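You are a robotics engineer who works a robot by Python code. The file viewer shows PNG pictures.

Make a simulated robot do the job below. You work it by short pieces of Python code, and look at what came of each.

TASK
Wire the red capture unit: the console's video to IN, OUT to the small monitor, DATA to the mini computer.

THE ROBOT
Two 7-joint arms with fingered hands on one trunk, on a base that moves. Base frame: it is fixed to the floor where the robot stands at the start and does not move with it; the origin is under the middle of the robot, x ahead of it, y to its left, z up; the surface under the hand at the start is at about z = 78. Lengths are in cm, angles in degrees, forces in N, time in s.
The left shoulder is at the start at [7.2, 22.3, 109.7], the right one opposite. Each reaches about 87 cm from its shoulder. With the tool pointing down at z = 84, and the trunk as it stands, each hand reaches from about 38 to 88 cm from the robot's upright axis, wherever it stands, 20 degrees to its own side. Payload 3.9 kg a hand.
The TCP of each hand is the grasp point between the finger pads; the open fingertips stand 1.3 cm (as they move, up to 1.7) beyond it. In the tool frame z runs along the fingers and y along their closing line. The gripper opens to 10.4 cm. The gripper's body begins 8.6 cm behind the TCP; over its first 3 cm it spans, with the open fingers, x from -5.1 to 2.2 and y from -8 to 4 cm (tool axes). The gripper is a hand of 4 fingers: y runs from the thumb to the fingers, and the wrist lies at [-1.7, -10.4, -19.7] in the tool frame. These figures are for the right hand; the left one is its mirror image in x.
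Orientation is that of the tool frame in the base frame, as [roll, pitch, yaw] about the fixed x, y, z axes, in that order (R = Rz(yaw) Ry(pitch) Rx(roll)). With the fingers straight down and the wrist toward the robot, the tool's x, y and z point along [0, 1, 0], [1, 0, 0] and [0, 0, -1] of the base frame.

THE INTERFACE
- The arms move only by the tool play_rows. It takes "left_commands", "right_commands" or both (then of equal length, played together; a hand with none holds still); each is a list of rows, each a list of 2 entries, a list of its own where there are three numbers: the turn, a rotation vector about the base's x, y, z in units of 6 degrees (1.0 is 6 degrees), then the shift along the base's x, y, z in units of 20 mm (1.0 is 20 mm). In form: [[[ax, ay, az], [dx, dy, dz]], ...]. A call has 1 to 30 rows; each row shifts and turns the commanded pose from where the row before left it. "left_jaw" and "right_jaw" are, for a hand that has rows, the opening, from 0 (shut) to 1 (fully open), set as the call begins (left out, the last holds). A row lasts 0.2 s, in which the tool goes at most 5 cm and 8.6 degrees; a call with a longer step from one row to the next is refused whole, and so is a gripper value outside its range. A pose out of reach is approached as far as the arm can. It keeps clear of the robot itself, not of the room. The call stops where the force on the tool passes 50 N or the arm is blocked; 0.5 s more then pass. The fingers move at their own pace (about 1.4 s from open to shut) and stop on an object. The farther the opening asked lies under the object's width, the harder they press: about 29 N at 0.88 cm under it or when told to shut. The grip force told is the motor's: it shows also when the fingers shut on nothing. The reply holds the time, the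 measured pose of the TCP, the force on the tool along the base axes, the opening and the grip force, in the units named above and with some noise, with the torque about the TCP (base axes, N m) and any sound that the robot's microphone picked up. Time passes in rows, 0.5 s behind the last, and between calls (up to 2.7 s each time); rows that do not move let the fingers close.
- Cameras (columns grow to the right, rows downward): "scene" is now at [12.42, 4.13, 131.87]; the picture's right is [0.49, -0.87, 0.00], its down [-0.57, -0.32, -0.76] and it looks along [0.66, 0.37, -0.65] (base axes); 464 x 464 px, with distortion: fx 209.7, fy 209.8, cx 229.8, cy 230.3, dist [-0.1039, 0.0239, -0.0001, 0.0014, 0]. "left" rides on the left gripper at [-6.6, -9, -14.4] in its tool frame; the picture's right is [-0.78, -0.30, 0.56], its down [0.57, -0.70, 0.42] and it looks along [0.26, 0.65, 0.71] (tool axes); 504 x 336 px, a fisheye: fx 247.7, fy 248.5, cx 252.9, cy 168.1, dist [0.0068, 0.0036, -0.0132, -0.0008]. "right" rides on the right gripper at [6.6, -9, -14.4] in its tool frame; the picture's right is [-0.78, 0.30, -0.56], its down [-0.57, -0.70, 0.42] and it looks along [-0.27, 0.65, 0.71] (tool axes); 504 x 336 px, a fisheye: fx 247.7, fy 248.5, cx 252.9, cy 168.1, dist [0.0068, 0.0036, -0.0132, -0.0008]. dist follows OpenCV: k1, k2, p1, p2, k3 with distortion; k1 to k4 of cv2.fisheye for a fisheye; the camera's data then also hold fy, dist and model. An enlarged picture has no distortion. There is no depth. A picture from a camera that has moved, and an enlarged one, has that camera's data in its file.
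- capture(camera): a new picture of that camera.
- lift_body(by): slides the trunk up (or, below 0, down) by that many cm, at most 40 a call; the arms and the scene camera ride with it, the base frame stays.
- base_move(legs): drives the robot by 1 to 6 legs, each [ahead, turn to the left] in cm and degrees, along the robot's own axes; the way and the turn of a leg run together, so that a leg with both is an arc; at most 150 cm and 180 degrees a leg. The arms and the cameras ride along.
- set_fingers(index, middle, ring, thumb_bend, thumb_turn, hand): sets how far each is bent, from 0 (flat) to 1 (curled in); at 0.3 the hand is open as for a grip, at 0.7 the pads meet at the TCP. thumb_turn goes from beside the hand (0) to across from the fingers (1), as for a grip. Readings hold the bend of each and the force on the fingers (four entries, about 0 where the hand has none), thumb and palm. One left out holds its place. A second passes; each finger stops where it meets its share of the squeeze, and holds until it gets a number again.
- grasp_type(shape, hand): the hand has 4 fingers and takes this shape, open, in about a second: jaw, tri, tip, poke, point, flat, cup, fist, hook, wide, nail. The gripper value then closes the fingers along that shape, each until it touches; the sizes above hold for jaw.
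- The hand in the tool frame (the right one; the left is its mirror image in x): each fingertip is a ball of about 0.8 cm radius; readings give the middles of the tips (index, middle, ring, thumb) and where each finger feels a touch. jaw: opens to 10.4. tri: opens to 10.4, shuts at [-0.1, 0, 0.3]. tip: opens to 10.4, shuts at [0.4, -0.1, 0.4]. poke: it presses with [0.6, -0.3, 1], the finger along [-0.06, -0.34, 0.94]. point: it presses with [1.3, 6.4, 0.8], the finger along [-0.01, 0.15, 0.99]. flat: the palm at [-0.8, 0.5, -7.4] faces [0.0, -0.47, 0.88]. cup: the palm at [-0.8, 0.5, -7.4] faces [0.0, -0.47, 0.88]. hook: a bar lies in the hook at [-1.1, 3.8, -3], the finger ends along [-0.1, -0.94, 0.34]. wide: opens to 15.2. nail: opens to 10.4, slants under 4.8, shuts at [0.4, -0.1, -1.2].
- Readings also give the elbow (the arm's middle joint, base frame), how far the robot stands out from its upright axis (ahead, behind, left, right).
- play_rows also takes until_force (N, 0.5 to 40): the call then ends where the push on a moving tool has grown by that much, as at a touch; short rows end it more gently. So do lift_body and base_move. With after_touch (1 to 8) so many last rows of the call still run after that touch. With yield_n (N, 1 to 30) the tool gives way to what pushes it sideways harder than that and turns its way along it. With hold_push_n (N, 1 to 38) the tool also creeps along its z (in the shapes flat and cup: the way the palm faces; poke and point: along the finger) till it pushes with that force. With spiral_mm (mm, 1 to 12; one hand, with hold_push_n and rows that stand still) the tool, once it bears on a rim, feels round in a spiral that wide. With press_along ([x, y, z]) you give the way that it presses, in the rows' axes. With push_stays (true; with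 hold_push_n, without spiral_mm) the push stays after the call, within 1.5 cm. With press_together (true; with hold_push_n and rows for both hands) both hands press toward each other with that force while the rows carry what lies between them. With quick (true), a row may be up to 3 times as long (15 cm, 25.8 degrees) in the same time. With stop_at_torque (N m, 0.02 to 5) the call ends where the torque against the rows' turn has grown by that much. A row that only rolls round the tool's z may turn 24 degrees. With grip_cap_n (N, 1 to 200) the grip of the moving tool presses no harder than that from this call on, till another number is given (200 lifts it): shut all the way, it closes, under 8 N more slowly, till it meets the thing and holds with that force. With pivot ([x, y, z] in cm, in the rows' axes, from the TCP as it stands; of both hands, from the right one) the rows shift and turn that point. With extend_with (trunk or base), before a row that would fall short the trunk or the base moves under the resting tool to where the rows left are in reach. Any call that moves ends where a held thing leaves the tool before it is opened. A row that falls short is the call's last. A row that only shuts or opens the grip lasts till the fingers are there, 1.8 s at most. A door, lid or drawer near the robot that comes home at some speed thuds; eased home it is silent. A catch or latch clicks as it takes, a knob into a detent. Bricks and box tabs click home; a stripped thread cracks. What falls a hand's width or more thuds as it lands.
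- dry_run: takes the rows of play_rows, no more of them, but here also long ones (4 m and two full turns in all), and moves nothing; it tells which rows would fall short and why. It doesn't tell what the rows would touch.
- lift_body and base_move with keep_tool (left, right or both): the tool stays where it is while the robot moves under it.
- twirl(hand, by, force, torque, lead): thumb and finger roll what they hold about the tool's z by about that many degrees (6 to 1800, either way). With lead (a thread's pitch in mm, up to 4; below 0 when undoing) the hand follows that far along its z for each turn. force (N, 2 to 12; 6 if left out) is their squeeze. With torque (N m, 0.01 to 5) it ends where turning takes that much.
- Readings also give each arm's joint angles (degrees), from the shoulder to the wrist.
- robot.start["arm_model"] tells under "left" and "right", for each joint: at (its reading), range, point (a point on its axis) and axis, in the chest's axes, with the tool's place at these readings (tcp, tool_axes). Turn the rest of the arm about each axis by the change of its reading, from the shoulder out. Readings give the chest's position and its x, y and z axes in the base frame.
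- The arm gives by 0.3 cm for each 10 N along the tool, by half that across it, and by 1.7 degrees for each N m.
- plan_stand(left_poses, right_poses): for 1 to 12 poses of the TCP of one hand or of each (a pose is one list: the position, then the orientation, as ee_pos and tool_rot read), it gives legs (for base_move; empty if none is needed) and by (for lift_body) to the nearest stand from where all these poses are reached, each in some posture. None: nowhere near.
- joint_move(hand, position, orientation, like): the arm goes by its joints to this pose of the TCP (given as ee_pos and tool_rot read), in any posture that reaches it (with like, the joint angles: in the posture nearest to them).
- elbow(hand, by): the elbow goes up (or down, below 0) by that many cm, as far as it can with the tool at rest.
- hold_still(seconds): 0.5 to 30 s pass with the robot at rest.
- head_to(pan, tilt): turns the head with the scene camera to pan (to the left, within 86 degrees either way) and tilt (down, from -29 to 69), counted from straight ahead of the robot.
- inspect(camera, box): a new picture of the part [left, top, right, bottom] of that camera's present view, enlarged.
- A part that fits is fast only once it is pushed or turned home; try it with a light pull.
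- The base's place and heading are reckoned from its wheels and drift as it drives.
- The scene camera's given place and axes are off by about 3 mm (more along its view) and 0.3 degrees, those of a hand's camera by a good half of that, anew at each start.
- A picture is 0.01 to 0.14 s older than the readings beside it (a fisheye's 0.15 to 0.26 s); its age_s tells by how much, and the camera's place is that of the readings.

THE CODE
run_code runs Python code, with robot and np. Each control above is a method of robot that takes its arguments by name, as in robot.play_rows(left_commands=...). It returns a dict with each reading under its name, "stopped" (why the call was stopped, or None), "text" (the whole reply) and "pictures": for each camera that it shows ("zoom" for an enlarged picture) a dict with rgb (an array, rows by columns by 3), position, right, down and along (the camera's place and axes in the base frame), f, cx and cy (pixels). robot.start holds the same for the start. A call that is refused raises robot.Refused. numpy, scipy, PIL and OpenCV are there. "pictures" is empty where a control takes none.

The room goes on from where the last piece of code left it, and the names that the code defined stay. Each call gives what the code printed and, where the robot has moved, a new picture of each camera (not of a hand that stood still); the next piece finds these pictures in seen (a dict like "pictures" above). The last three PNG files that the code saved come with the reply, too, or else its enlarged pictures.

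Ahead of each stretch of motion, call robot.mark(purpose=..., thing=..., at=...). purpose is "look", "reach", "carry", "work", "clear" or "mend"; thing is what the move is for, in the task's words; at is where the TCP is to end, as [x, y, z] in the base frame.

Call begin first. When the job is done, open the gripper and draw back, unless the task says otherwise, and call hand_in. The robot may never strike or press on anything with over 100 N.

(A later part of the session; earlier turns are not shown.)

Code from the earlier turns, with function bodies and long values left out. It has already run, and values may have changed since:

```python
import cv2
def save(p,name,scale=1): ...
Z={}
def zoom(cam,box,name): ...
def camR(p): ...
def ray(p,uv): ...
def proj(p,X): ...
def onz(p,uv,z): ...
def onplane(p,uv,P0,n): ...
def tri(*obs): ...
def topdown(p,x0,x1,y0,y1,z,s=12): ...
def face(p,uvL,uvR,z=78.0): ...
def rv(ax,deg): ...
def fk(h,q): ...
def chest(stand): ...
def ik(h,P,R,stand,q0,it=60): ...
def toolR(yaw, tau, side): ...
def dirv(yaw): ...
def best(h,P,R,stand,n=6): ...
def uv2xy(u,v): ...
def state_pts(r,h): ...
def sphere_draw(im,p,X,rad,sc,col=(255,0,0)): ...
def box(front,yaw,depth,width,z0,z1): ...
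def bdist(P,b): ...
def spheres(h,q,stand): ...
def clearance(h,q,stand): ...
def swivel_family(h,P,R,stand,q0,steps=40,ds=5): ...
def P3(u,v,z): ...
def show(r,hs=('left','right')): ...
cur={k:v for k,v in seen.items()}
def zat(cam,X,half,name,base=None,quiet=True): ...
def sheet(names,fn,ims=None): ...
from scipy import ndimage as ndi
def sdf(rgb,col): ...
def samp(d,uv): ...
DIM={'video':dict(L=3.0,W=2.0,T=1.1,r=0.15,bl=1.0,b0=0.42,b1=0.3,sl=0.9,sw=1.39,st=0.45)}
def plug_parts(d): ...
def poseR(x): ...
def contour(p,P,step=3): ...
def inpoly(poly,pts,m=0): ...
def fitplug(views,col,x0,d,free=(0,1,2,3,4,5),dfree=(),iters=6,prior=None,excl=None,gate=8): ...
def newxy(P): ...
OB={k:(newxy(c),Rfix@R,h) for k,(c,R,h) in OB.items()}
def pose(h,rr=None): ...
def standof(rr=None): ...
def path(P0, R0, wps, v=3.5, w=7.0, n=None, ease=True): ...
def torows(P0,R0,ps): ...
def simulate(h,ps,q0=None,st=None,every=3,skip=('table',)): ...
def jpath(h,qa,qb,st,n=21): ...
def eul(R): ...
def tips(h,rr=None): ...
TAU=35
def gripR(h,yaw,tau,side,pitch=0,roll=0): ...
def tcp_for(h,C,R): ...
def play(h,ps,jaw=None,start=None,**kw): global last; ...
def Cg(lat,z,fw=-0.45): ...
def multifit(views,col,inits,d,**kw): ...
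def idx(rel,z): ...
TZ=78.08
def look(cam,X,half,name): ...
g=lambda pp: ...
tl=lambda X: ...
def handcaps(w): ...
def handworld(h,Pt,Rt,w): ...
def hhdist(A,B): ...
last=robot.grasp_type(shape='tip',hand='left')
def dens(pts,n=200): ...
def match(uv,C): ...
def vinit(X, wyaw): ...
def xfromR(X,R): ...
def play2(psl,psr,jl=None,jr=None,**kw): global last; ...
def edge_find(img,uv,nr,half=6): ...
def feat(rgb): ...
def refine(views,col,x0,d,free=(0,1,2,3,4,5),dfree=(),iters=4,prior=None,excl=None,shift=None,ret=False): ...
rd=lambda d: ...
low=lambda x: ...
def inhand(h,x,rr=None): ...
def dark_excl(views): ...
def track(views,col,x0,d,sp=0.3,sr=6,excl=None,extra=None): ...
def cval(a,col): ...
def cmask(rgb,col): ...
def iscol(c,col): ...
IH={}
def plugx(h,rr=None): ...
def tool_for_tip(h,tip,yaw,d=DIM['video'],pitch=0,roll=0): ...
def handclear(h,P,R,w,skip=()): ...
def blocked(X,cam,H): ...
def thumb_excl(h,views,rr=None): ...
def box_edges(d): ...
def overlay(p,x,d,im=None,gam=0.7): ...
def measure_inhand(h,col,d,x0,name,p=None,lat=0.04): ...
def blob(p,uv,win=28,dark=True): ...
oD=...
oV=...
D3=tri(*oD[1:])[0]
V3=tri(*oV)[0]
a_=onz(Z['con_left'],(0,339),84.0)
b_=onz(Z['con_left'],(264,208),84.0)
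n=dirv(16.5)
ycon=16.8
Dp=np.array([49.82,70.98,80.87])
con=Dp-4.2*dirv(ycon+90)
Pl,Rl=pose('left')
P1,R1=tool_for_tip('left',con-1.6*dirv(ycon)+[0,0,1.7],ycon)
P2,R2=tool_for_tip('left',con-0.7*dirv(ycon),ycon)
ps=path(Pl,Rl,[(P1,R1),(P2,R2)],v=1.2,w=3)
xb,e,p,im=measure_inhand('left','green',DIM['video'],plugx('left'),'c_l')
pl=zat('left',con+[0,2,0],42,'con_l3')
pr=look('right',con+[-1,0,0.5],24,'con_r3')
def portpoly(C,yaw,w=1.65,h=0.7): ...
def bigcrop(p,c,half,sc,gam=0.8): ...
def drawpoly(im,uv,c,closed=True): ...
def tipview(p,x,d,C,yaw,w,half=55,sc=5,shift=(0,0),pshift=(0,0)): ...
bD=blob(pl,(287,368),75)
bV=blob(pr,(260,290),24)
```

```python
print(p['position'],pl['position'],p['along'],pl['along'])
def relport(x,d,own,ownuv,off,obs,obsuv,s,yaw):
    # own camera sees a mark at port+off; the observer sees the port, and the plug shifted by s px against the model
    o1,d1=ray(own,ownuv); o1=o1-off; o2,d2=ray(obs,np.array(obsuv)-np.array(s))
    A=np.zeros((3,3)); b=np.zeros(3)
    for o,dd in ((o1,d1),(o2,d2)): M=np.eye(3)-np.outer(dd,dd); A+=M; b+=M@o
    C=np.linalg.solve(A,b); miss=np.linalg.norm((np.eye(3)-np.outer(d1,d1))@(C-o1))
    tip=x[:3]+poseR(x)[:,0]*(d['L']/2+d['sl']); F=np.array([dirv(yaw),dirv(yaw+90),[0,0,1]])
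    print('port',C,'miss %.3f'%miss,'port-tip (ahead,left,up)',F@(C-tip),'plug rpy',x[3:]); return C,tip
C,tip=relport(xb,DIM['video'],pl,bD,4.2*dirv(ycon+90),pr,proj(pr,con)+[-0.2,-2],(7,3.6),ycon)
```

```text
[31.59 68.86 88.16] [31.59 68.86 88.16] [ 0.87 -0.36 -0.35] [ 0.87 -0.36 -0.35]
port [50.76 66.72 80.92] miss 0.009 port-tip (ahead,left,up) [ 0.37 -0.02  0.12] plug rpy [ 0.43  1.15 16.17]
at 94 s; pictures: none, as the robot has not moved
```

```python
def rel(h,steps,jaw=None,**kw):
    global last
    rows=[[[0,0,0],(np.array(s,float)/2).tolist()] for s in steps]; args={h+'_commands':rows}
    if jaw is not None: args[h+'_jaw']=jaw
    Pb=pose(h)[0]; last=robot.play_rows(**args,**kw); show(last,(h,)); return pose(h)[0]-Pb
def frame(yaw): return np.array([dirv(yaw),dirv(yaw+90),[0,0,1.]])
a=dirv(ycon); Pst=pose('left')[0]
robot.mark(purpose='work',thing="green plug into the console's VIDEO port",at=(Pst+1.3*a).round(1).tolist())
dP=rel('left',[np.array([0,0,0.12])+0.05*a]+[0.16*a]*10,until_force=8)
print('moved',frame(ycon)@dP,'force',frame(ycon)@np.array(last['left_force']),last['left_touch'])
xb,e,p,im=measure_inhand('left','green',DIM['video'],plugx('left'),'c_l'); print(xb,e)
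pl=zat('left',con+[0,2,0],42,'con_l4'); pr=look('right',con+[-1,0,0.5],24,'con_r4')
sheet(None,'a.png',[im,np.array(pr['rgb'])]); sheet(None,'b.png',tipview(pr,xb,DIM['video'],con,ycon,1.65))
```

```text
t 96.5 stopped stopped in row 11 (left hand): the force on the tool changed by as much as was asked; the commanded pose now lies on the row's line, as far along as the tool got base [-0.65, 13.72, 30.4] chest [-1.0, 13.66, 116.9]
  left pos [49.1, 66.1, 81.21] rot [169.5, -32.1, 32.7] F [-2.5, 0.0, -0.5] T [0.01, 0.0, 0.01] w 1.58 g 20.0
    q [34.8, 35.2, -20.2, 72.0, 86.4, -60.2, -96.6] tips [[-0.75, 1.35, 0.41], [1.07, -0.35, -5.8], [2.98, -0.53, -6.34], [-0.07, -1.57, 0.19]] ff [19.3, 0.0, 0.0, 0.1, 20.0, 0.0]
  > left joints allow a turn about the tool's z of: [230.0, -90.0]
  > stopped in row 11 (left hand): the force on the tool changed by as much as was asked; the commanded pose now lies on the row's line, as far along as the tool got
moved [ 1.01 -0.    0.06] force [-2.39  0.72 -0.5 ] [[-0.77, 0.9, 0.31], None, None, [-0.23, -1.12, 0.33]]
  spread [0. 0. 0. 0. 0. 0.] tips in plug [-0.2  -1.75 -0.24] [-0.22  1.26 -0.18]
[49.04 66.34 80.94  0.68 -0.79 17.81] (0.31, 139)
at 96 s; pictures: scene, left, a.png, b.png
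```

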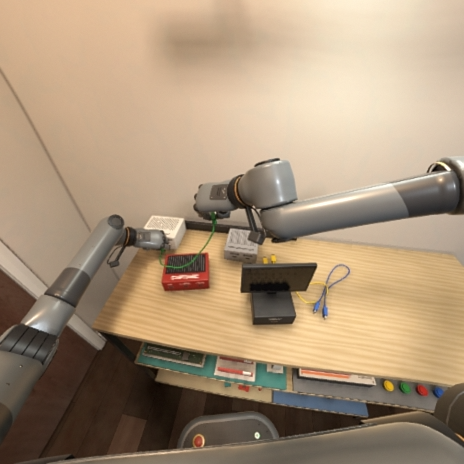

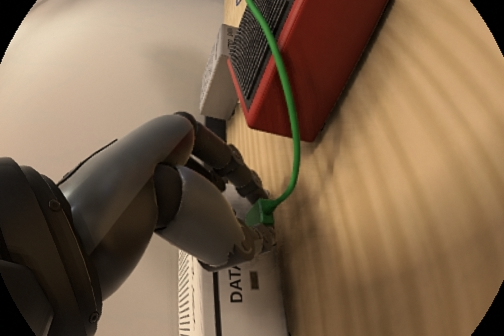

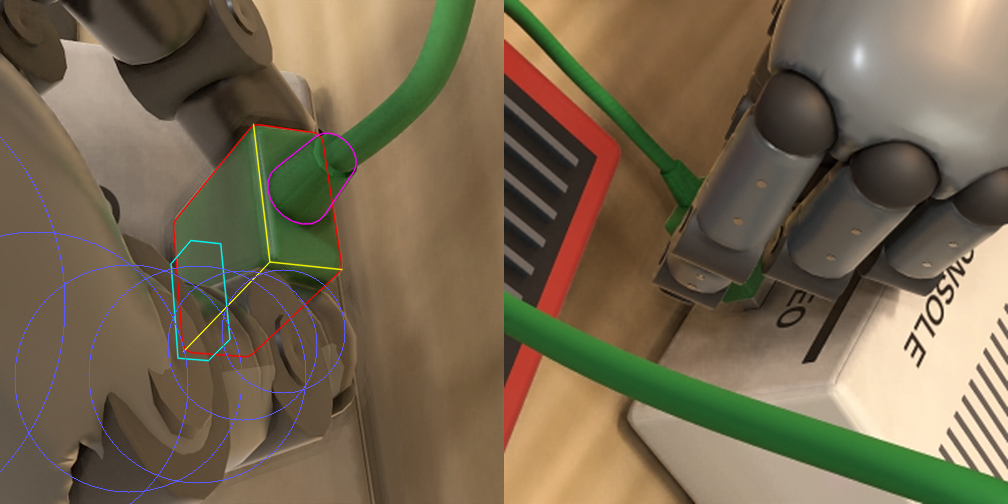

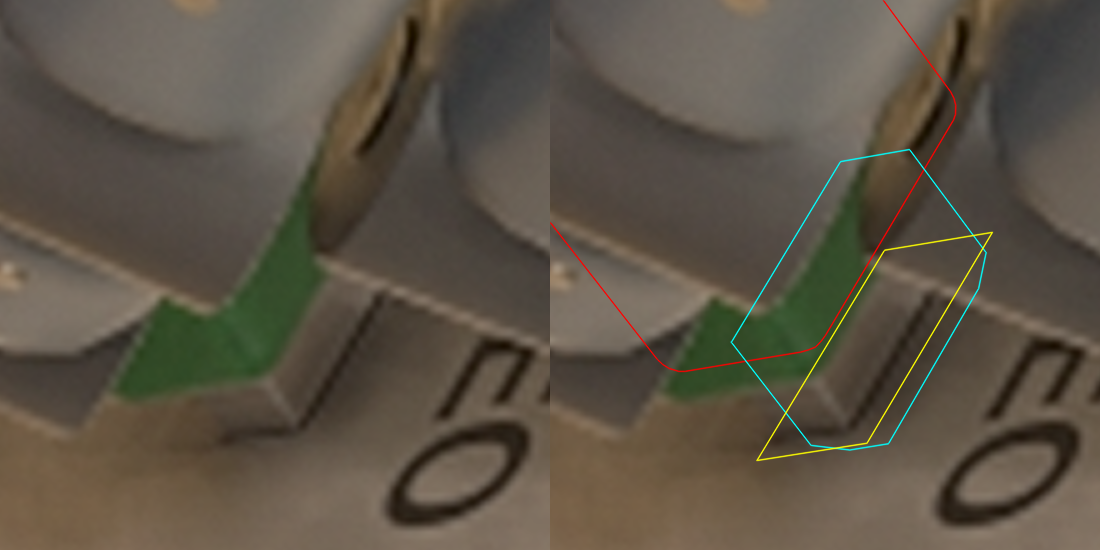

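```python
dP=rel('left',[0.13*a]*10,until_force=17)
print('moved',frame(ycon)@dP,'force',frame(ycon)@np.array(last['left_force']),last['left_touch'])
xb,e,p,im=measure_inhand('left','green',DIM['video'],plugx('left'),'c_l'); print(xb,e)
pr=look('right',con+[-1,0,0.5],24,'con_r5')
sheet(None,'a.png',[im,np.array(pr['rgb'])]); sheet(None,'b.png',tipview(pr,xb,DIM['video'],con,ycon,1.65))
```

```text
t 98.7 stopped None base [-0.66, 13.72, 30.5] chest [-1.07, 13.63, 117.01]
  left pos [49.83, 66.32, 81.18] rot [169.6, -31.9, 32.7] F [-12.0, -4.6, 1.5] T [0.0, 0.09, 0.05] w 1.61 g 20.6
    q [37.0, 34.1, -20.5, 68.4, 86.6, -60.6, -97.9] tips [[-0.75, 1.39, 0.41], [1.07, -0.35, -5.8], [2.98, -0.53, -6.34], [0.0, -1.56, 0.2]] ff [20.8, 0.1, 0.0, 0.0, 20.1, 0.0]
  > left joints allow a turn about the tool's z of: [230.0, -90.0]
  > heard: snap
moved [ 0.76 -0.   -0.03] force [-12.82  -0.94   1.5 ] [[-0.62, 0.95, 0.29], None, None, [-0.21, -1.01, 0.24]]
  spread [0.   0.   0.   0.   0.01 0.01] tips in plug [-0.34 -1.6  -0.13] [-0.31  1.45 -0.06]
[49.97 66.43 80.81  1.07 -0.22 17.8 ] (0.27, 148)
at 99 s; pictures: scene, left, a.png, b.png
```

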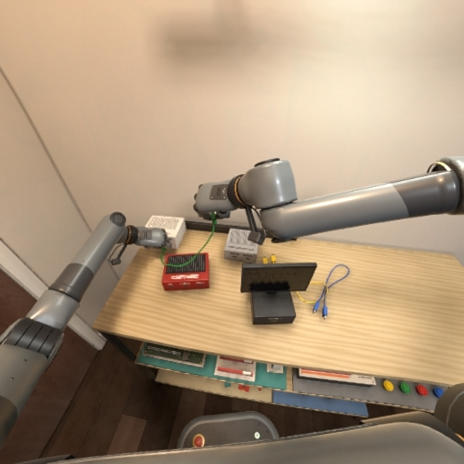

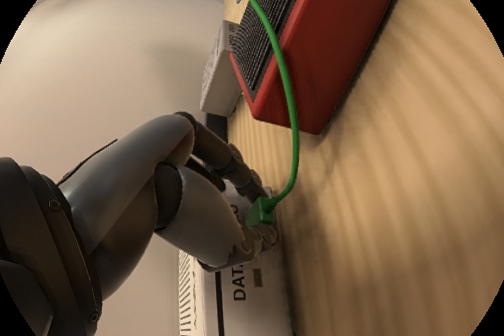

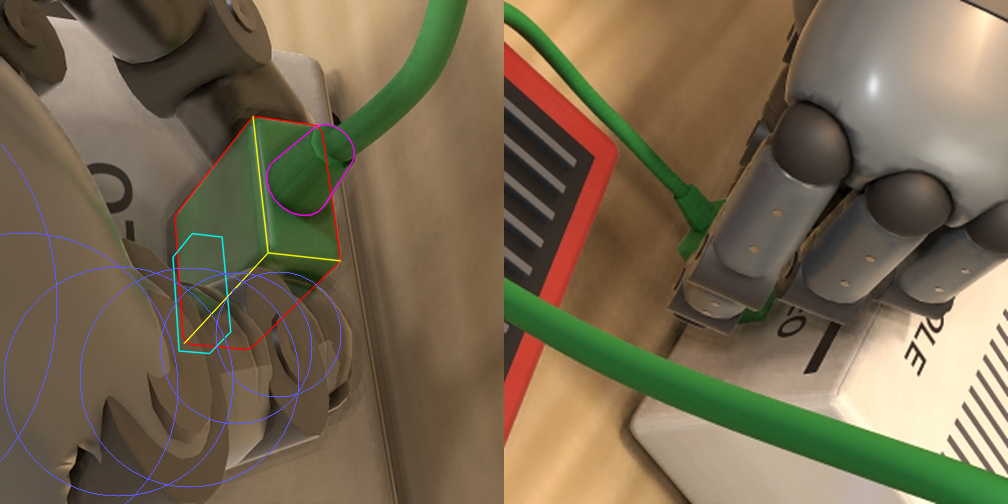

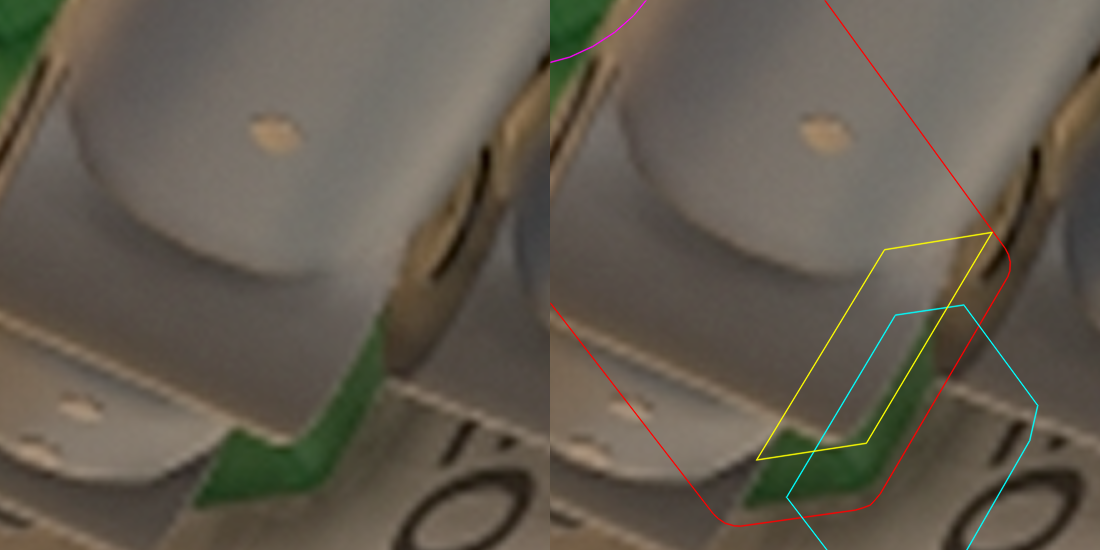

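```python
robot.mark(purpose='work',thing="light pull on the plug in the console",at=(pose('left')[0]-0.2*a).round(1).tolist())
dP=rel('left',[-0.2*a]*3+[-0.1*a]*2+[0*a]*2)
print('moved',frame(ycon)@dP,'force',frame(ycon)@np.array(last['left_force']))
pr=look('right',con+[-1,0,0.5],24,'con_r6')
sheet(None,'b.png',tipview(pr,xb,DIM['video'],con,ycon,1.65))
```

```text
t 100.7 stopped None base [-0.65, 13.72, 30.4] chest [-0.91, 13.63, 117.0]
  left pos [49.78, 66.32, 81.11] rot [169.4, -32.4, 32.9] F [1.3, -0.2, -0.5] T [-0.04, -0.04, 0.04] w 1.58 g 20.2
    q [35.7, 34.6, -20.2, 70.4, 86.4, -60.1, -97.4] tips [[-0.75, 1.39, 0.41], [1.07, -0.35, -5.8], [2.98, -0.53, -6.34], [0.11, -1.53, 0.2]] ff [18.7, 0.1, 0.0, 0.1, 18.1, 0.1]
  > left joints allow a turn about the tool's z of: [230.0, -90.0]
moved [-0.05  0.01 -0.07] force [ 1.19 -0.57 -0.5 ]
at 101 s; pictures: scene, b.png
```

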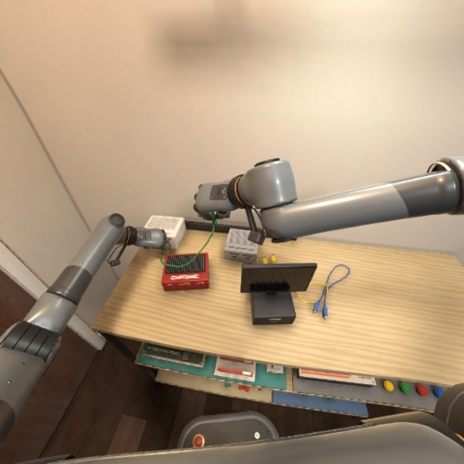

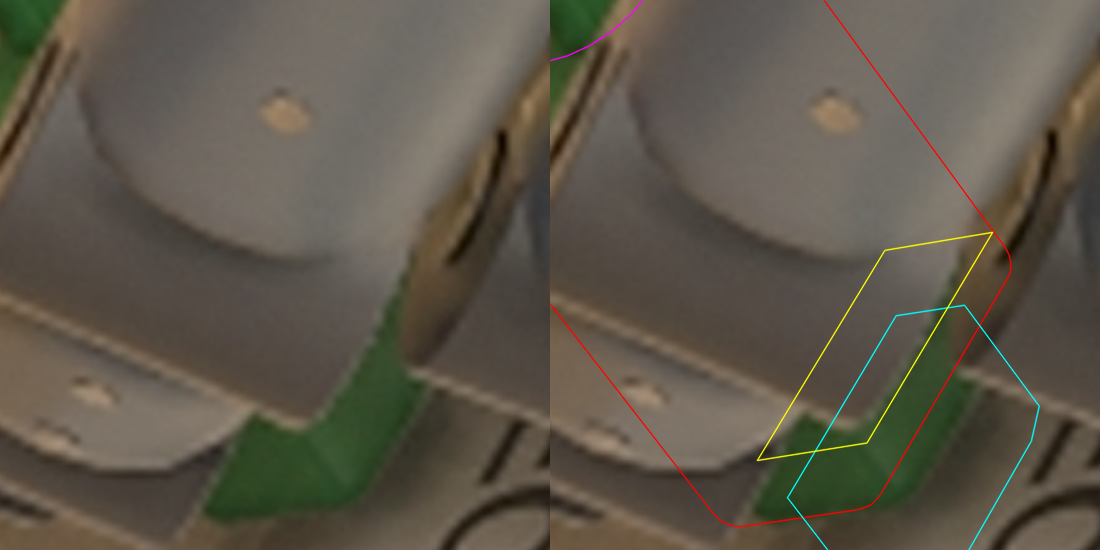

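```python
dP=rel('left',[-0.09*a]*2+[0*a]*2)
print('moved',frame(ycon)@dP,'force',frame(ycon)@np.array(last['left_force']))
pr=look('right',con+[-1,0,0.5],24,'con_r7')
sheet(None,'b.png',tipview(pr,xb,DIM['video'],con,ycon,1.65))
```

```text
t 101.5 stopped None base [-0.66, 13.72, 30.5] chest [-0.88, 13.64, 117.0]
  left pos [49.75, 66.33, 81.06] rot [169.5, -32.4, 33.0] F [3.4, 0.8, -0.8] T [-0.01, -0.03, 0.03] w 1.57 g 20.2
    q [35.6, 34.6, -20.1, 70.6, 86.4, -60.1, -97.4] tips [[-0.75, 1.39, 0.41], [1.07, -0.35, -5.8], [2.98, -0.53, -6.34], [0.11, -1.53, 0.2]] ff [17.9, 0.0, 0.1, 0.1, 17.9, 0.0]
  > left joints allow a turn about the tool's z of: [230.0, -90.0]
moved [-0.03  0.02 -0.05] force [ 3.49 -0.22 -0.8 ]
at 102 s; pictures: scene, b.png
```

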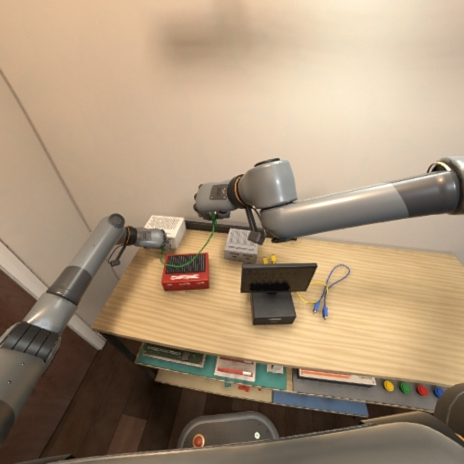

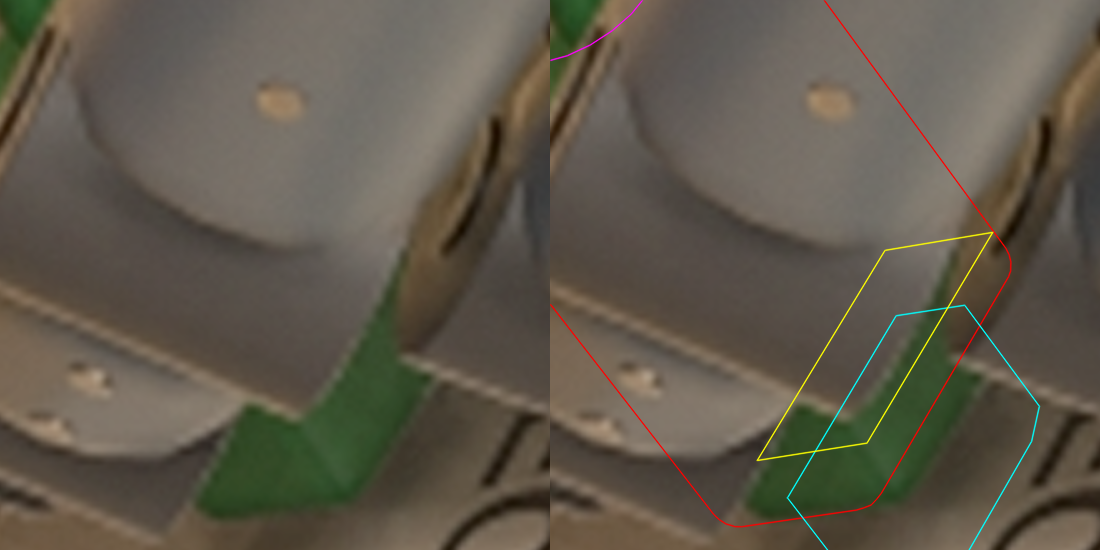

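```python
P,R=pose('right')
x0=np.array([*(P+R@np.array([0.2,-0.2,0.5])),90,0,21])
p=look('right',P,42,'a_r'); exc=thumb_excl('right',[p]); out=[]
for dy in (0,-10,10):
    for dr in (0,12,-12):
        x,e=track([p],'green',x0+[0,0,0,dr,0,dy],DIM['video'],excl=exc,sr=15,sp=0.2); out.append((e[0]+30/e[1],x,e))
out.sort(key=lambda o:o[0]); xa=out[0][1]; print(xa,out[0][2]); IH['right']=inhand('right',xa)
sheet(None,'a.png',[overlay(p,xa,DIM['video'])])
# capture ports from the standing cameras
ps_=zat('scene',(38.7,49,80.5),30,'cap_s2',base={'scene':robot.capture(camera='scene')['pictures']['scene']}); pr_=zat('right',(38.7,49,80.5),45,'cap_r2')
sheet(None,'b.png',[np.array(ps_['rgb']),np.array(pr_['rgb'])])
IN=np.array([36.5,53.3,80.45]); ycap=30.5
def tool_for_center(h,C,yaw,roll=0,pitch=0):
    Rp=poseR([0,0,0,roll,pitch,yaw]); t,Q=IH[h]; R=Rp@Q.T; return np.array(C)-R@t,R
Ca=IN-7*dirv(ycap)+1.5*dirv(ycap+90); Ca[2]=TZ+1.15
PA,RA=tool_for_center('right',Ca,ycap,roll=98,pitch=3)
Pr,Rr=pose('right'); Pl,Rl=pose('left')
psr=path(Pr,Rr,[((36,50,103),None),((28,56,93),RA),(PA+[-0.5,1,4],RA),(PA,RA)],v=2.4,w=5)
simulate('right',psr,every=3); print(handclear('right',PA,RA,1.0))
```

```text
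[ 47.25  42.03 105.43  80.09  -4.09  34.1 ] (0.21, 125)
0 [ 46.6  42.5 106. ] [ 102   69 -101  129   40  -30   32] err 0.0 m 14 [(10.6, 'screen', 'thumb'), (24.1, 'cap', 'curl')]
3 [ 41.5  46.  105.2] [ 95  61 -93 129  34 -37  41] err 0.0 m 14 [(11.8, 'screen', 'thumb'), (22.7, 'cap', 'thumb')]
6 [ 36.3  49.8 103.1] [ 89  50 -89 126  26 -44  49] err 0.0 m 17 [(13.5, 'screen', 'fore'), (20.9, 'cap', 'thumb')]
9 [31.6 53.2 99.7] [ 82  38 -88 121  17 -49  55] err 0.0 m 23 [(11.4, 'screen', 'fore'), (18.0, 'cap', 'thumb')]
12 [28.2 55.8 94.6] [ 73  28 -89 113   6 -50  59] err 0.0 m 31 [(7.0, 'screen', 'elbow'), (13.9, 'cap', 'thumb')]
15 [28.5 54.2 88.3] [ 62  28 -91 109  -6 -46  61] err 0.0 m 34 [(4.9, 'screen', 'elbow'), (8.8, 'cap', 'curl')]
18 [29.5 51.5 82.2] [ 52  30 -91 105 -17 -40  62] err 0.0 m 38 [(3.8, 'cap', 'curl'), (6.6, 'screen', 'elbow')]
20 [29.8 50.9 79.8] [ 47  30 -90 102 -21 -37  62] err 0.0 m 41 [(2.8, 'cap', 'curl'), (5.6, 'monbase', 'fore')]
[(0.3, 'table', 'th3'), (3.8, 'cap', 'ring1'), (10.6, 'screen', 'flange')]
at 102 s; pictures: a.png, b.png
```

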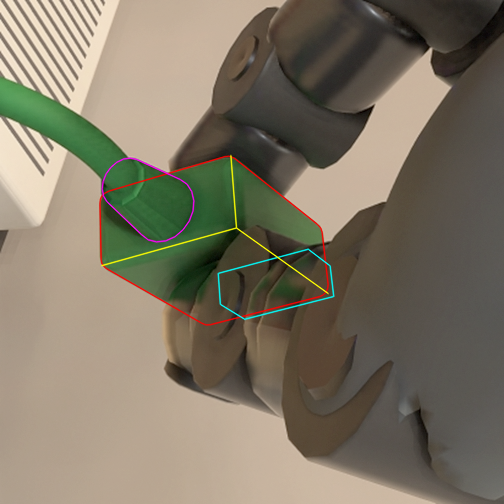

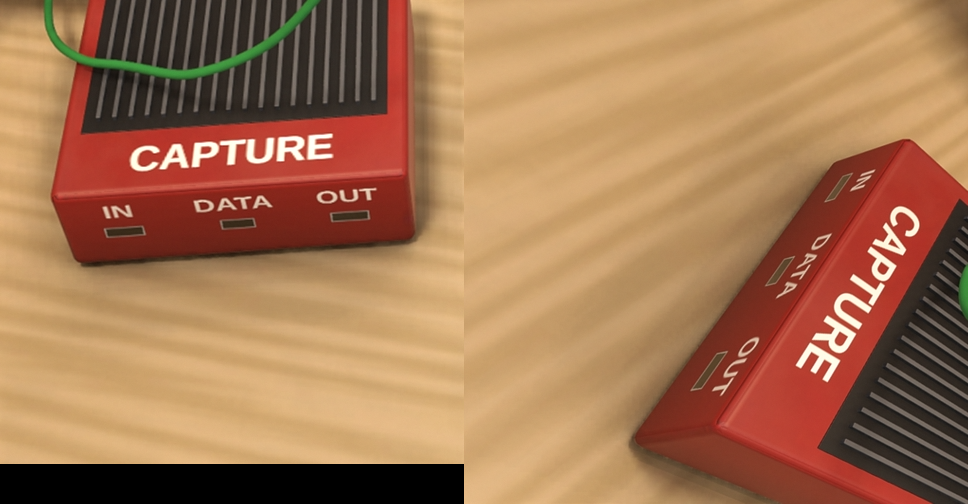

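```python
print(tri((ps_,(124.5,231.5)),(pr_,(840-464,187))),tri((ps_,(238,223.5)),(pr_,(779-464,272))),tri((ps_,(350,216)),(pr_,(709-464,371))))
PA,RA=tool_for_center('right',Ca+[0,0,0.05],ycap,roll=92,pitch=0)
robot.mark(purpose='clear',thing="green plug in the console",at=[46,66,90])
rel('left',[0.1*a,0*a,0*a],jaw=0.31)
Pr,Rr=pose('right'); Pl,Rl=pose('left')
RLh=gripR('left',0,TAU,1)
psl=path(Pl,Rl,[(Pl+[-0.6,0,3],Rl),((46,65,90),RLh)],v=1.6,w=4)
psr=path(Pr,Rr,[((36,49,103),None),((28,55,94),RA)],v=2.4,w=5)
print([handclear('left',P,R,3.0,skip=('table',))[0] for P,R in psl[:5]])
robot.mark(purpose='carry',thing="green plug to the capture unit's IN port",at=PA.round(1).tolist())
play2(psl,psr)
print(clearance('right',last['right_joint angles'],standof())[:3])
```

```text
(array([36.31, 53.17, 80.88]), [0.14, 0.14]) (array([38.79, 49.05, 80.72]), [0.1, 0.1]) (array([41.2 , 44.91, 80.7 ]), [0.11, 0.11])
t 102.6 stopped None base [-0.66, 13.72, 30.5] chest [-0.96, 13.6, 117.0]
  left pos [49.42, 66.24, 81.1] rot [169.5, -32.2, 32.7] F [-0.1, -0.2, 0.1] T [-0.01, 0.0, -0.02] w 3.07 g 0.1
    q [35.6, 34.6, -20.1, 70.5, 86.4, -60.2, -97.5] tips [[-0.94, 2.39, 0.47], [1.03, -0.26, -5.31], [3.05, -0.49, -5.99], [-0.03, -2.38, 0.15]] ff [0.0, 0.0, 0.0, 0.0, 0.0, 0.1]
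  > left joints allow a turn about the tool's z of: [230.0, -90.0]
[(0.9, 'con', 'ring2'), (1.3, 'con', 'idx3'), (1.6, 'con', 'idx3'), (2.0, 'con', 'th3'), (2.5, 'con', 'th3')]
t 105.9 stopped None base [-0.66, 13.72, 30.5] chest [-0.91, 13.74, 117.27]
  left pos [46.08, 64.98, 89.9] rot [170.7, -34.1, 14.7] F [1.4, -0.2, -0.4] T [0.0, 0.0, 0.04] w 3.07 g 0.1
    q [38.2, 41.1, -15.8, 77.3, 96.1, -78.4, -103.9] tips [[-0.94, 2.39, 0.47], [1.15, -0.32, -4.62], [3.04, -0.71, -5.42], [-0.03, -2.52, 0.26]] ff [0.0, 0.0, 0.1, 0.1, 0.1, 0.0]
  right pos [28.21, 54.85, 93.97] rot [159.6, 25.5, -176.4] F [-0.2, -1.0, 0.5] T [0.02, 0.0, 0.01] w 0.04 g 29.2
    q [82.8, 28.5, -97.2, 114.0, 6.5, -51.5, 66.1] tips [[0.72, 0.72, 0.42], [-1.07, -0.22, -5.68], [-3.01, -0.37, -6.42], [-0.02, -1.23, 0.16]] ff [31.6, 0.0, 0.0, 0.0, 31.5, 0.1]
  > left joints allow a turn about the tool's z of: [110.0, -80.0]
  > right joints allow a turn about the tool's z of: [100.0, -60.0]
[(9.1, 'screen', 'fore'), (14.0, 'cap', 'thumb'), (16.7, 'table', 'thumb')]
at 106 s; pictures: scene, right, left
```

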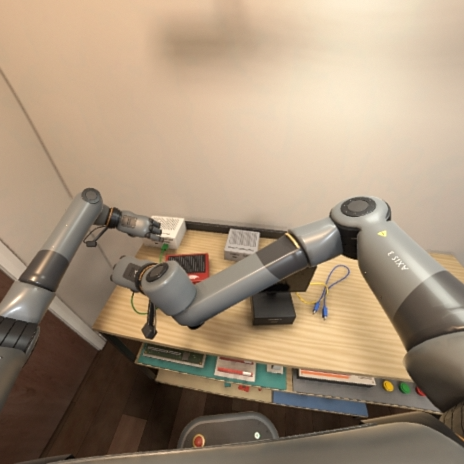

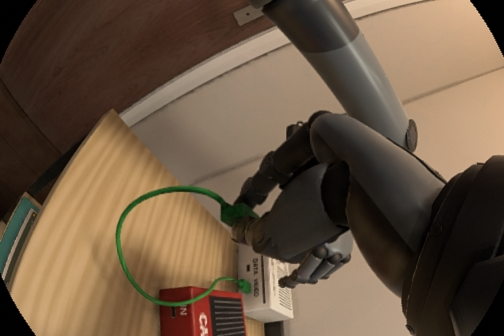

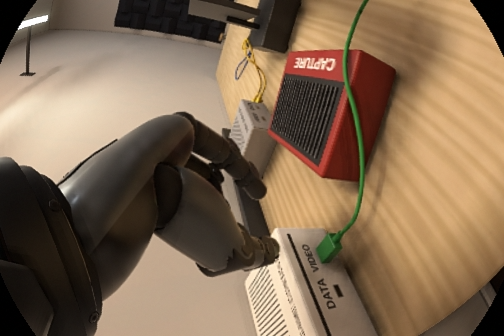

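```python
cur.update(seen)
def trace(pA,uvs,pB,col,dmin=8,dmax=70):
    m=cval(np.array(pB['rgb'],float),col)>0.03; D=ndi.distance_transform_edt(~m); out=[]
    for uv in uvs:
        o,d=ray(pA,uv); t=np.arange(dmin,dmax,0.1); Q=o+t[:,None]*d; ok=((Q-pB['position'])@pB['along']>1)&(Q[:,2]>TZ-0.5); Q=Q[ok]; u=proj(pB,Q)
        ins=(u[:,0]>0)&(u[:,0]<D.shape[1]-1)&(u[:,1]>0)&(u[:,1]<D.shape[0]-1); Q=Q[ins]; u=u[ins]
        if len(Q)==0: print(uv,None); continue
        dd=ndi.map_coordinates(D,[u[:,1],u[:,0]],order=1); lab,n=ndi.label(dd<0.6)
        print(uv,[Q[lab==i].mean(0).round(1).tolist() for i in range(1,n+1)])
trace(cur['right'],[(180,189),(135,203),(119,235),(126,270),(150,298),(180,304),(205,293),(218,280)],cur['left'],'green')
trace(cur['right'],[(180,189),(135,203),(119,235),(126,270)],cur['scene'],'green')
save(zat('left',(50,66.5,81),42,'chk'),'a.png'); 
```

```text
(180, 189) []
(135, 203) []
(119, 235) []
(126, 270) []
(150, 298) [[31.3, 51.3, 82.8]]
(180, 304) [[34.5, 52.8, 83.5]]
(205, 293) [[36.6, 55.6, 84.3]]
(218, 280) [[39.5, 59.9, 83.2]]
(180, 189) []
(135, 203) []
(119, 235) []
(126, 270) []
at 106 s; pictures: a.png
```

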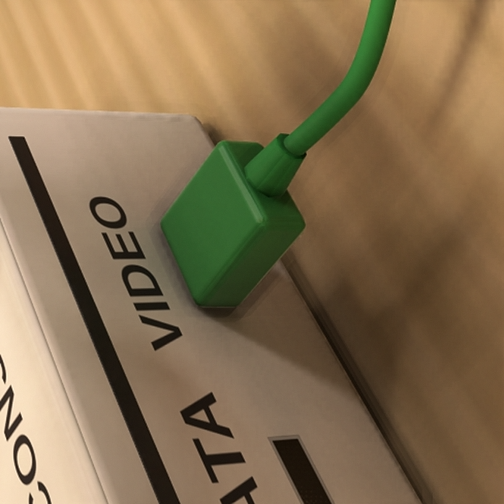

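```python
def armdist(ql,qr,st=None):
    st=st or standof(); A=spheres('left',ql,st); B=spheres('right',qr,st)
    f=lambda S_:(np.array([s[0] for s in S_]),np.array([s[1] for s in S_]),[s[2] for s in S_]); return hhdist(f(A),f(B))
Pr,Rr=pose('right')
psr=path(Pr,Rr,[((25.5,60.5,90),None),((24.5,61,85),None),((25.5,57.5,82.5),RA)],v=1.6,w=5)
q=np.array(last['right_joint angles'])
for k,(P,R) in enumerate(psr):
    q,e,m,_=ik('right',P,R,standof(),q,16); 
    if k%2==0: print(P,np.round(q),armdist(last['left_joint angles'],q),clearance('right',q,standof())[:2])
d=robot.dry_run(right_commands=torows(Pr,Rr,psr))['text']; print(d)
if d.startswith('every'): play('right',psr)
cur['left']=robot.capture(camera='left')['pictures']['left']; save(cur['left'],'a.png')
```

```text
[28.01 55.34 93.84] [ 82.  28. -97. 113.   6. -52.  65.] (8.85, 'fore', 'palm') [(8.9, 'screen', 'fore'), (13.8, 'cap', 'thumb')]
[27.04 57.72 92.91] [ 80.  22. -95. 107.   7. -52.  63.] (6.8, 'fore', 'palm') [(8.2, 'screen', 'fore'), (13.0, 'cap', 'thumb')]
[25.94 59.97 91.09] [ 78.  17. -95. 101.   6. -51.  62.] (5.6, 'fore', 'palm') [(6.8, 'screen', 'elbow'), (12.1, 'cap', 'thumb')]
[25.01 60.78 88.27] [ 73.  13. -95.  96.   2. -50.  62.] (6.45, 'elbow', 'palm') [(5.5, 'screen', 'elbow'), (11.0, 'cap', 'thumb')]
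[24.5 61.  85.2] [ 69.  10. -96.  91.  -2. -49.  62.] (8.17, 'elbow', 'palm') [(4.9, 'screen', 'elbow'), (7.9, 'table', 'thumb')]
[25.01 59.04 83.09] [ 64.  12. -96.  93.  -7. -48.  61.] (10.86, 'elbow', 'palm') [(5.0, 'screen', 'elbow'), (5.8, 'table', 'thumb')]
[25.5 57.5 82.5] [ 61.  15. -96.  95.  -9. -48.  60.] (12.26, 'elbow', 'palm') [(5.2, 'table', 'thumb'), (5.4, 'screen', 'elbow')]
every row is in reach
right fingertips at the last pose, as now bent (base frame): [[24.7, 58.3, 82.1], [24.2, 55.4, 87.8], [25.7, 55.0, 89.1], [25.6, 56.6, 81.9]]
t 108.9 stopped None base [-0.66, 13.72, 30.4] chest [-1.03, 13.72, 116.94]
  right pos [25.26, 57.56, 82.42] rot [159.9, 24.8, -176.3] F [0.3, 0.0, 0.1] T [0.0, 0.03, 0.02] w 0.04 g 28.9
    q [72.2, 14.9, -103.7, 95.5, -6.8, -48.0, 72.6] tips [[0.72, 0.72, 0.42], [-1.07, -0.22, -5.68], [-3.01, -0.37, -6.42], [-0.02, -1.23, 0.16]] ff [30.9, 0.0, 0.1, 0.0, 30.8, 0.1]
  > right joints allow a turn about the tool's z of: [80.0, -70.0]
at 109 s; pictures: scene, right, a.png
```

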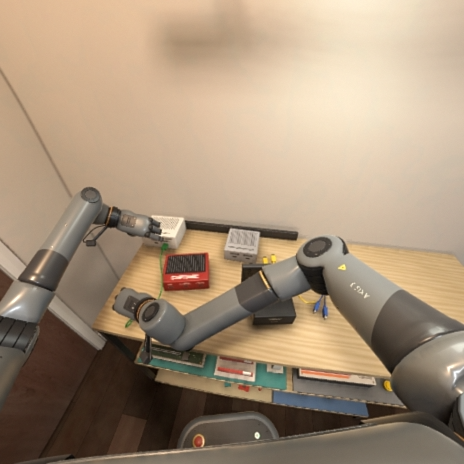

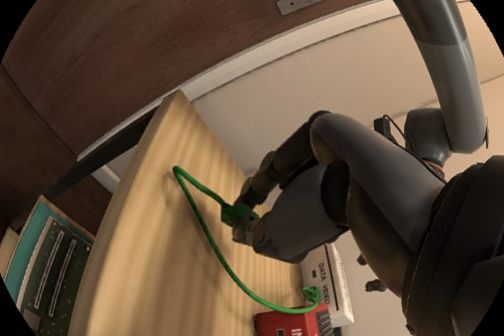

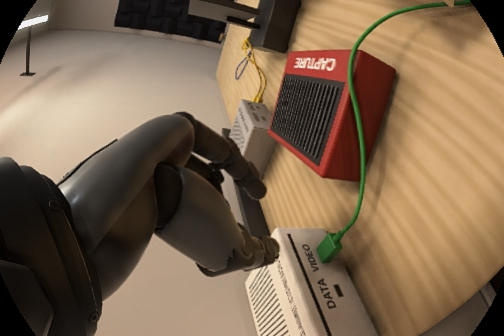

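```python
cur.update({k:v for k,v in seen.items()})
pts=[(178,172),(195,205),(215,247),(237,280),(260,301),(285,311),(305,308),(315,298)]
trace(cur['right'],pts,cur['left'],'green'); trace(cur['right'],pts,cur['scene'],'green')
save(zat('scene',(30,56,80),50,'s1'),'a.png',1.4); save(cur['right'],'b.png',2)
```

```text
(178, 172) None
(195, 205) [[23.8, 59.5, 77.7]]
(215, 247) []
(237, 280) [[28.6, 54.8, 80.1]]
(260, 301) [[30.5, 53.9, 81.2]]
(285, 311) [[32.6, 53.9, 82.5]]
(305, 308) [[34.3, 54.9, 83.6], [39.8, 58.3, 82.0], [52.0, 65.7, 78.4]]
(315, 298) [[34.7, 56.0, 84.5], [38.6, 58.5, 83.5], [50.6, 66.3, 80.5]]
(178, 172) [[20.1, 57.9, 79.2]]
(195, 205) []
(215, 247) []
(237, 280) []
(260, 301) []
(285, 311) []
(305, 308) []
(315, 298) [[50.4, 66.2, 80.6]]
at 109 s; pictures: a.png, b.png
```

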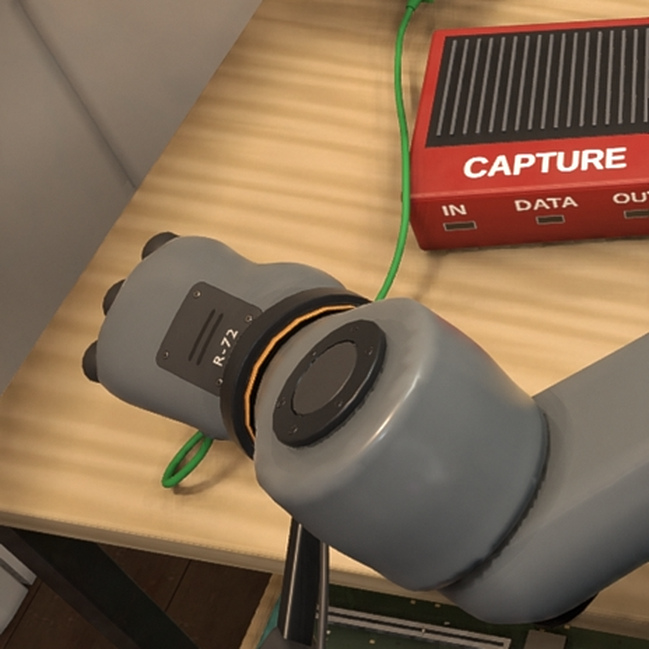

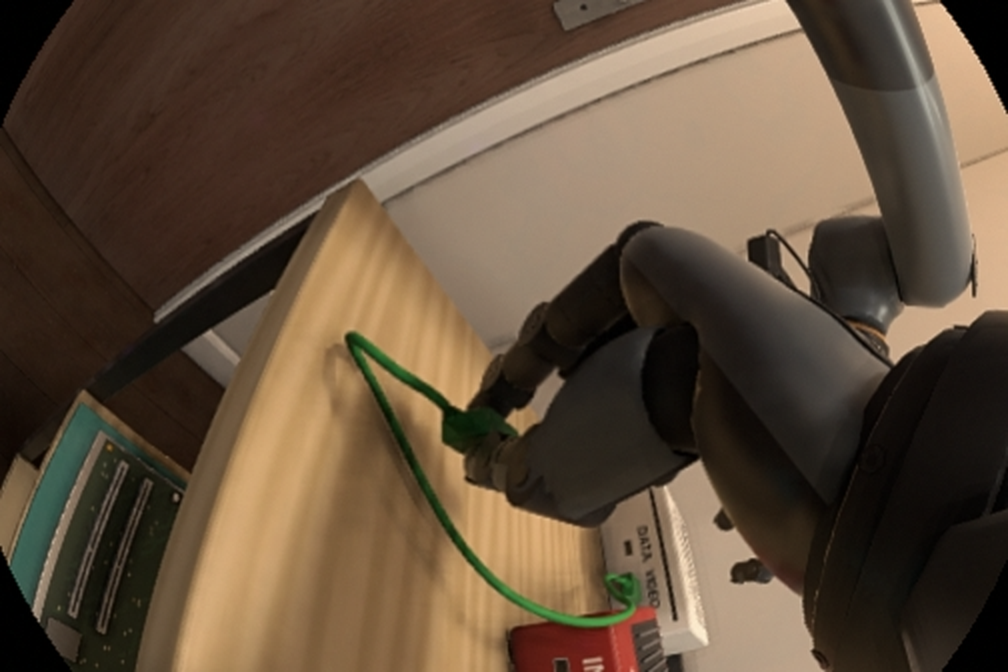

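```python
IN=np.array([36.35,53.2,80.6])
Ca=np.array([28.3,49.6,TZ+1.12])
PA,RA=tool_for_center('right',Ca,ycap+2,roll=93,pitch=0)
Pr,Rr=pose('right')
psr=path(Pr,Rr,[((26,53,82),None),(PA+[-0.3,0.3,1.2],RA),(PA,RA)],v=1.4,w=5)
simulate('right',psr,every=4,skip=()); print(handclear('right',PA,RA,1.0))
play('right',psr,until_force=4)
cur['left']=robot.capture(camera='left')['pictures']['left']; save(cur['left'],'a.png')
```

```text
0 [25.3 57.1 82.4] [  70   16 -103   96   -7  -48   71] err 0.0 m 38 [(4.3, 'screen', 'elbow'), (5.1, 'table', 'thumb')]
4 [26.1 52.7 82. ] [  63   24 -100  105  -14  -48   66] err 0.0 m 39 [(4.6, 'table', 'thumb'), (5.2, 'screen', 'elbow')]
8 [28.3 49.6 80.2] [ 55  31 -98 107 -20 -43  63] err 0.0 m 37 [(2.8, 'table', 'thumb'), (5.1, 'cap', 'curl')]
9 [28.3 49.5 79.7] [ 53  31 -97 106 -20 -43  62] err 0.0 m 38 [(2.4, 'table', 'thumb'), (5.0, 'cap', 'curl')]
[(0.4, 'table', 'th3'), (6.0, 'cap', 'ring1'), (12.5, 'screen', 'flange')]
t 113.7 stopped None base [-0.66, 13.72, 30.5] chest [-0.97, 13.63, 116.84]
  right pos [28.28, 49.37, 79.72] rot [159.3, 24.7, -175.1] F [-0.5, 0.0, -0.1] T [-0.02, -0.01, 0.03] w 0.04 g 29.0
    q [66.6, 29.5, -107.5, 105.9, -20.7, -45.2, 77.1] tips [[0.72, 0.72, 0.42], [-1.07, -0.22, -5.68], [-3.01, -0.37, -6.42], [-0.02, -1.23, 0.16]] ff [30.8, 0.1, 0.0, 0.1, 30.8, 0.1]
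  > right joints allow a turn about the tool's z of: [100.0, -110.0]
at 114 s; pictures: scene, right, a.png
```

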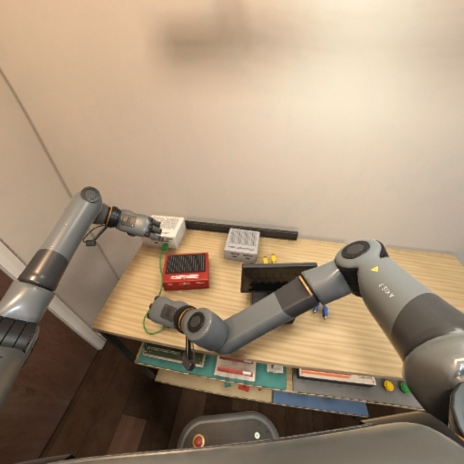

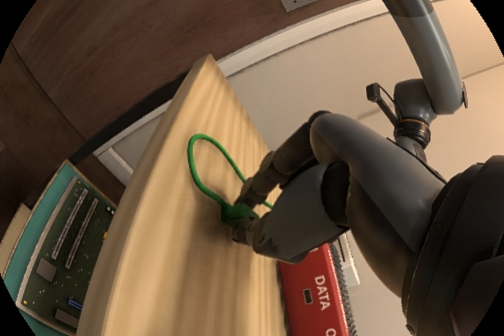

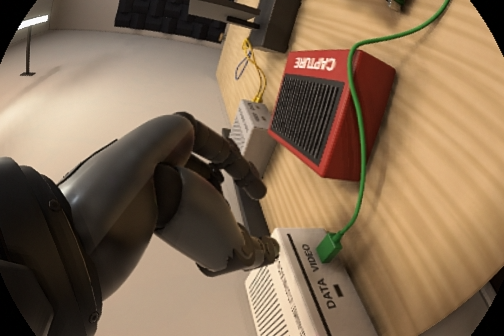

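```python
Pr,Rr=pose('right'); Rg=gripR('right',ycap+2,TAU,-1)
Cc=np.array([28.2,49.2,79.7]); 
robot.mark(purpose='work',thing="green plug (let it roll flat for a new grip)",at=tcp_for('right',Cc,Rg).round(1).tolist())
play('right',path(Pr,Rr,[(tcp_for('right',Cc,Rg),Rg)],n=4),jaw=0.52)
p=look('right',Ca,50,'a_r2'); sheet(None,'a.png',[g(p)])
```

```text
t 115.1 stopped None base [-0.66, 13.72, 30.5] chest [-0.98, 13.64, 116.85]
  right pos [28.53, 49.47, 80.36] rot [169.9, 34.1, -162.8] F [0.3, 0.2, -0.4] T [-0.01, 0.01, 0.04] w 4.04 g 0.0
    q [77.0, 26.5, -112.7, 108.0, -9.6, -47.0, 65.9] tips [[0.91, 2.78, 0.39], [-1.02, -0.31, -4.99], [-3.02, -0.68, -5.51], [-0.02, -3.03, 0.29]] ff [0.1, 0.0, 0.0, 0.1, 0.1, 0.0]
  > right joints allow a turn about the tool's z of: [110.0, -60.0]
at 115 s; pictures: scene, right, a.png
```

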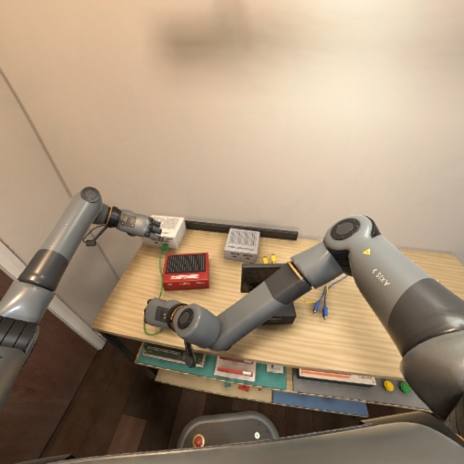

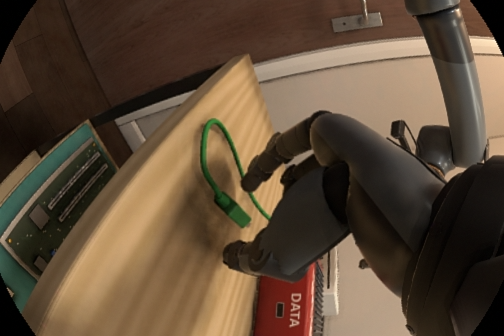

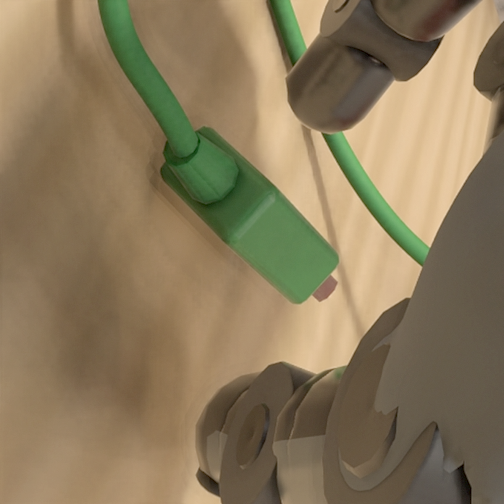

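```python
p=look('right',Ca,50,'a_r3'); print(robot.capture(camera='right')['time'])
x,e=multifit([p],'green',[[28.5,49.0,79.0,r,0,yw] for r in (125,150,180) for yw in (25,40)],DIM['video'],prior=lambda x:np.array([(x[2]-79)*5])); print(x,e)
x,e=track([p],'green',x,DIM['video']); print(x,e)
sheet(None,'a.png',[g(p),overlay(p,x,DIM['video'])]); print(tips('right'))
```

```text
Traceback (most recent call last):
  File "code82", line 2, in <module>
    p=look('right',Ca,50,'a_r3'); print(robot.capture(camera='right')['time'])
                                        ~~~~~~~~~~~~~~~~~~~~~~~~~~~~~^^^^^^^^
KeyError: 'time'
at 115 s; pictures: 234_zoom.png
```

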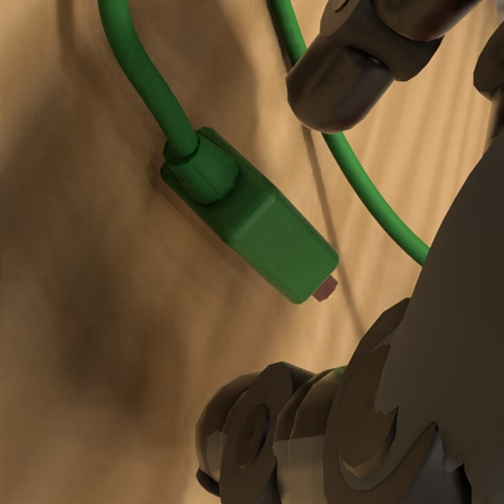

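```python
x,e=multifit([p],'green',[[28.5,49.0,79.0,r,0,yw] for r in (115,135,150) for yw in (25,40)],DIM['video'],prior=lambda x:np.array([(x[2]-79)*5])); print(x,e)
x,e=track([p],'green',x,DIM['video']); print(x,e)
sheet(None,'a.png',[overlay(p,x,DIM['video'])]); print(tips('right'))
print('lowest',(plug_parts(DIM['video'])[0]@poseR(x).T+x[:3])[:,2].min())
```

```text
[ 27.9   49.5   79.22 130.07   1.6   35.58] (0.82, 154)
[ 27.86  49.43  79.26 130.08   2.35  36.67] (0.65, 187)
(array([26.93, 51.91, 79.94]), array([29.85, 46.81, 79.69]))
lowest 78.19534873169454
at 115 s; pictures: a.png
```

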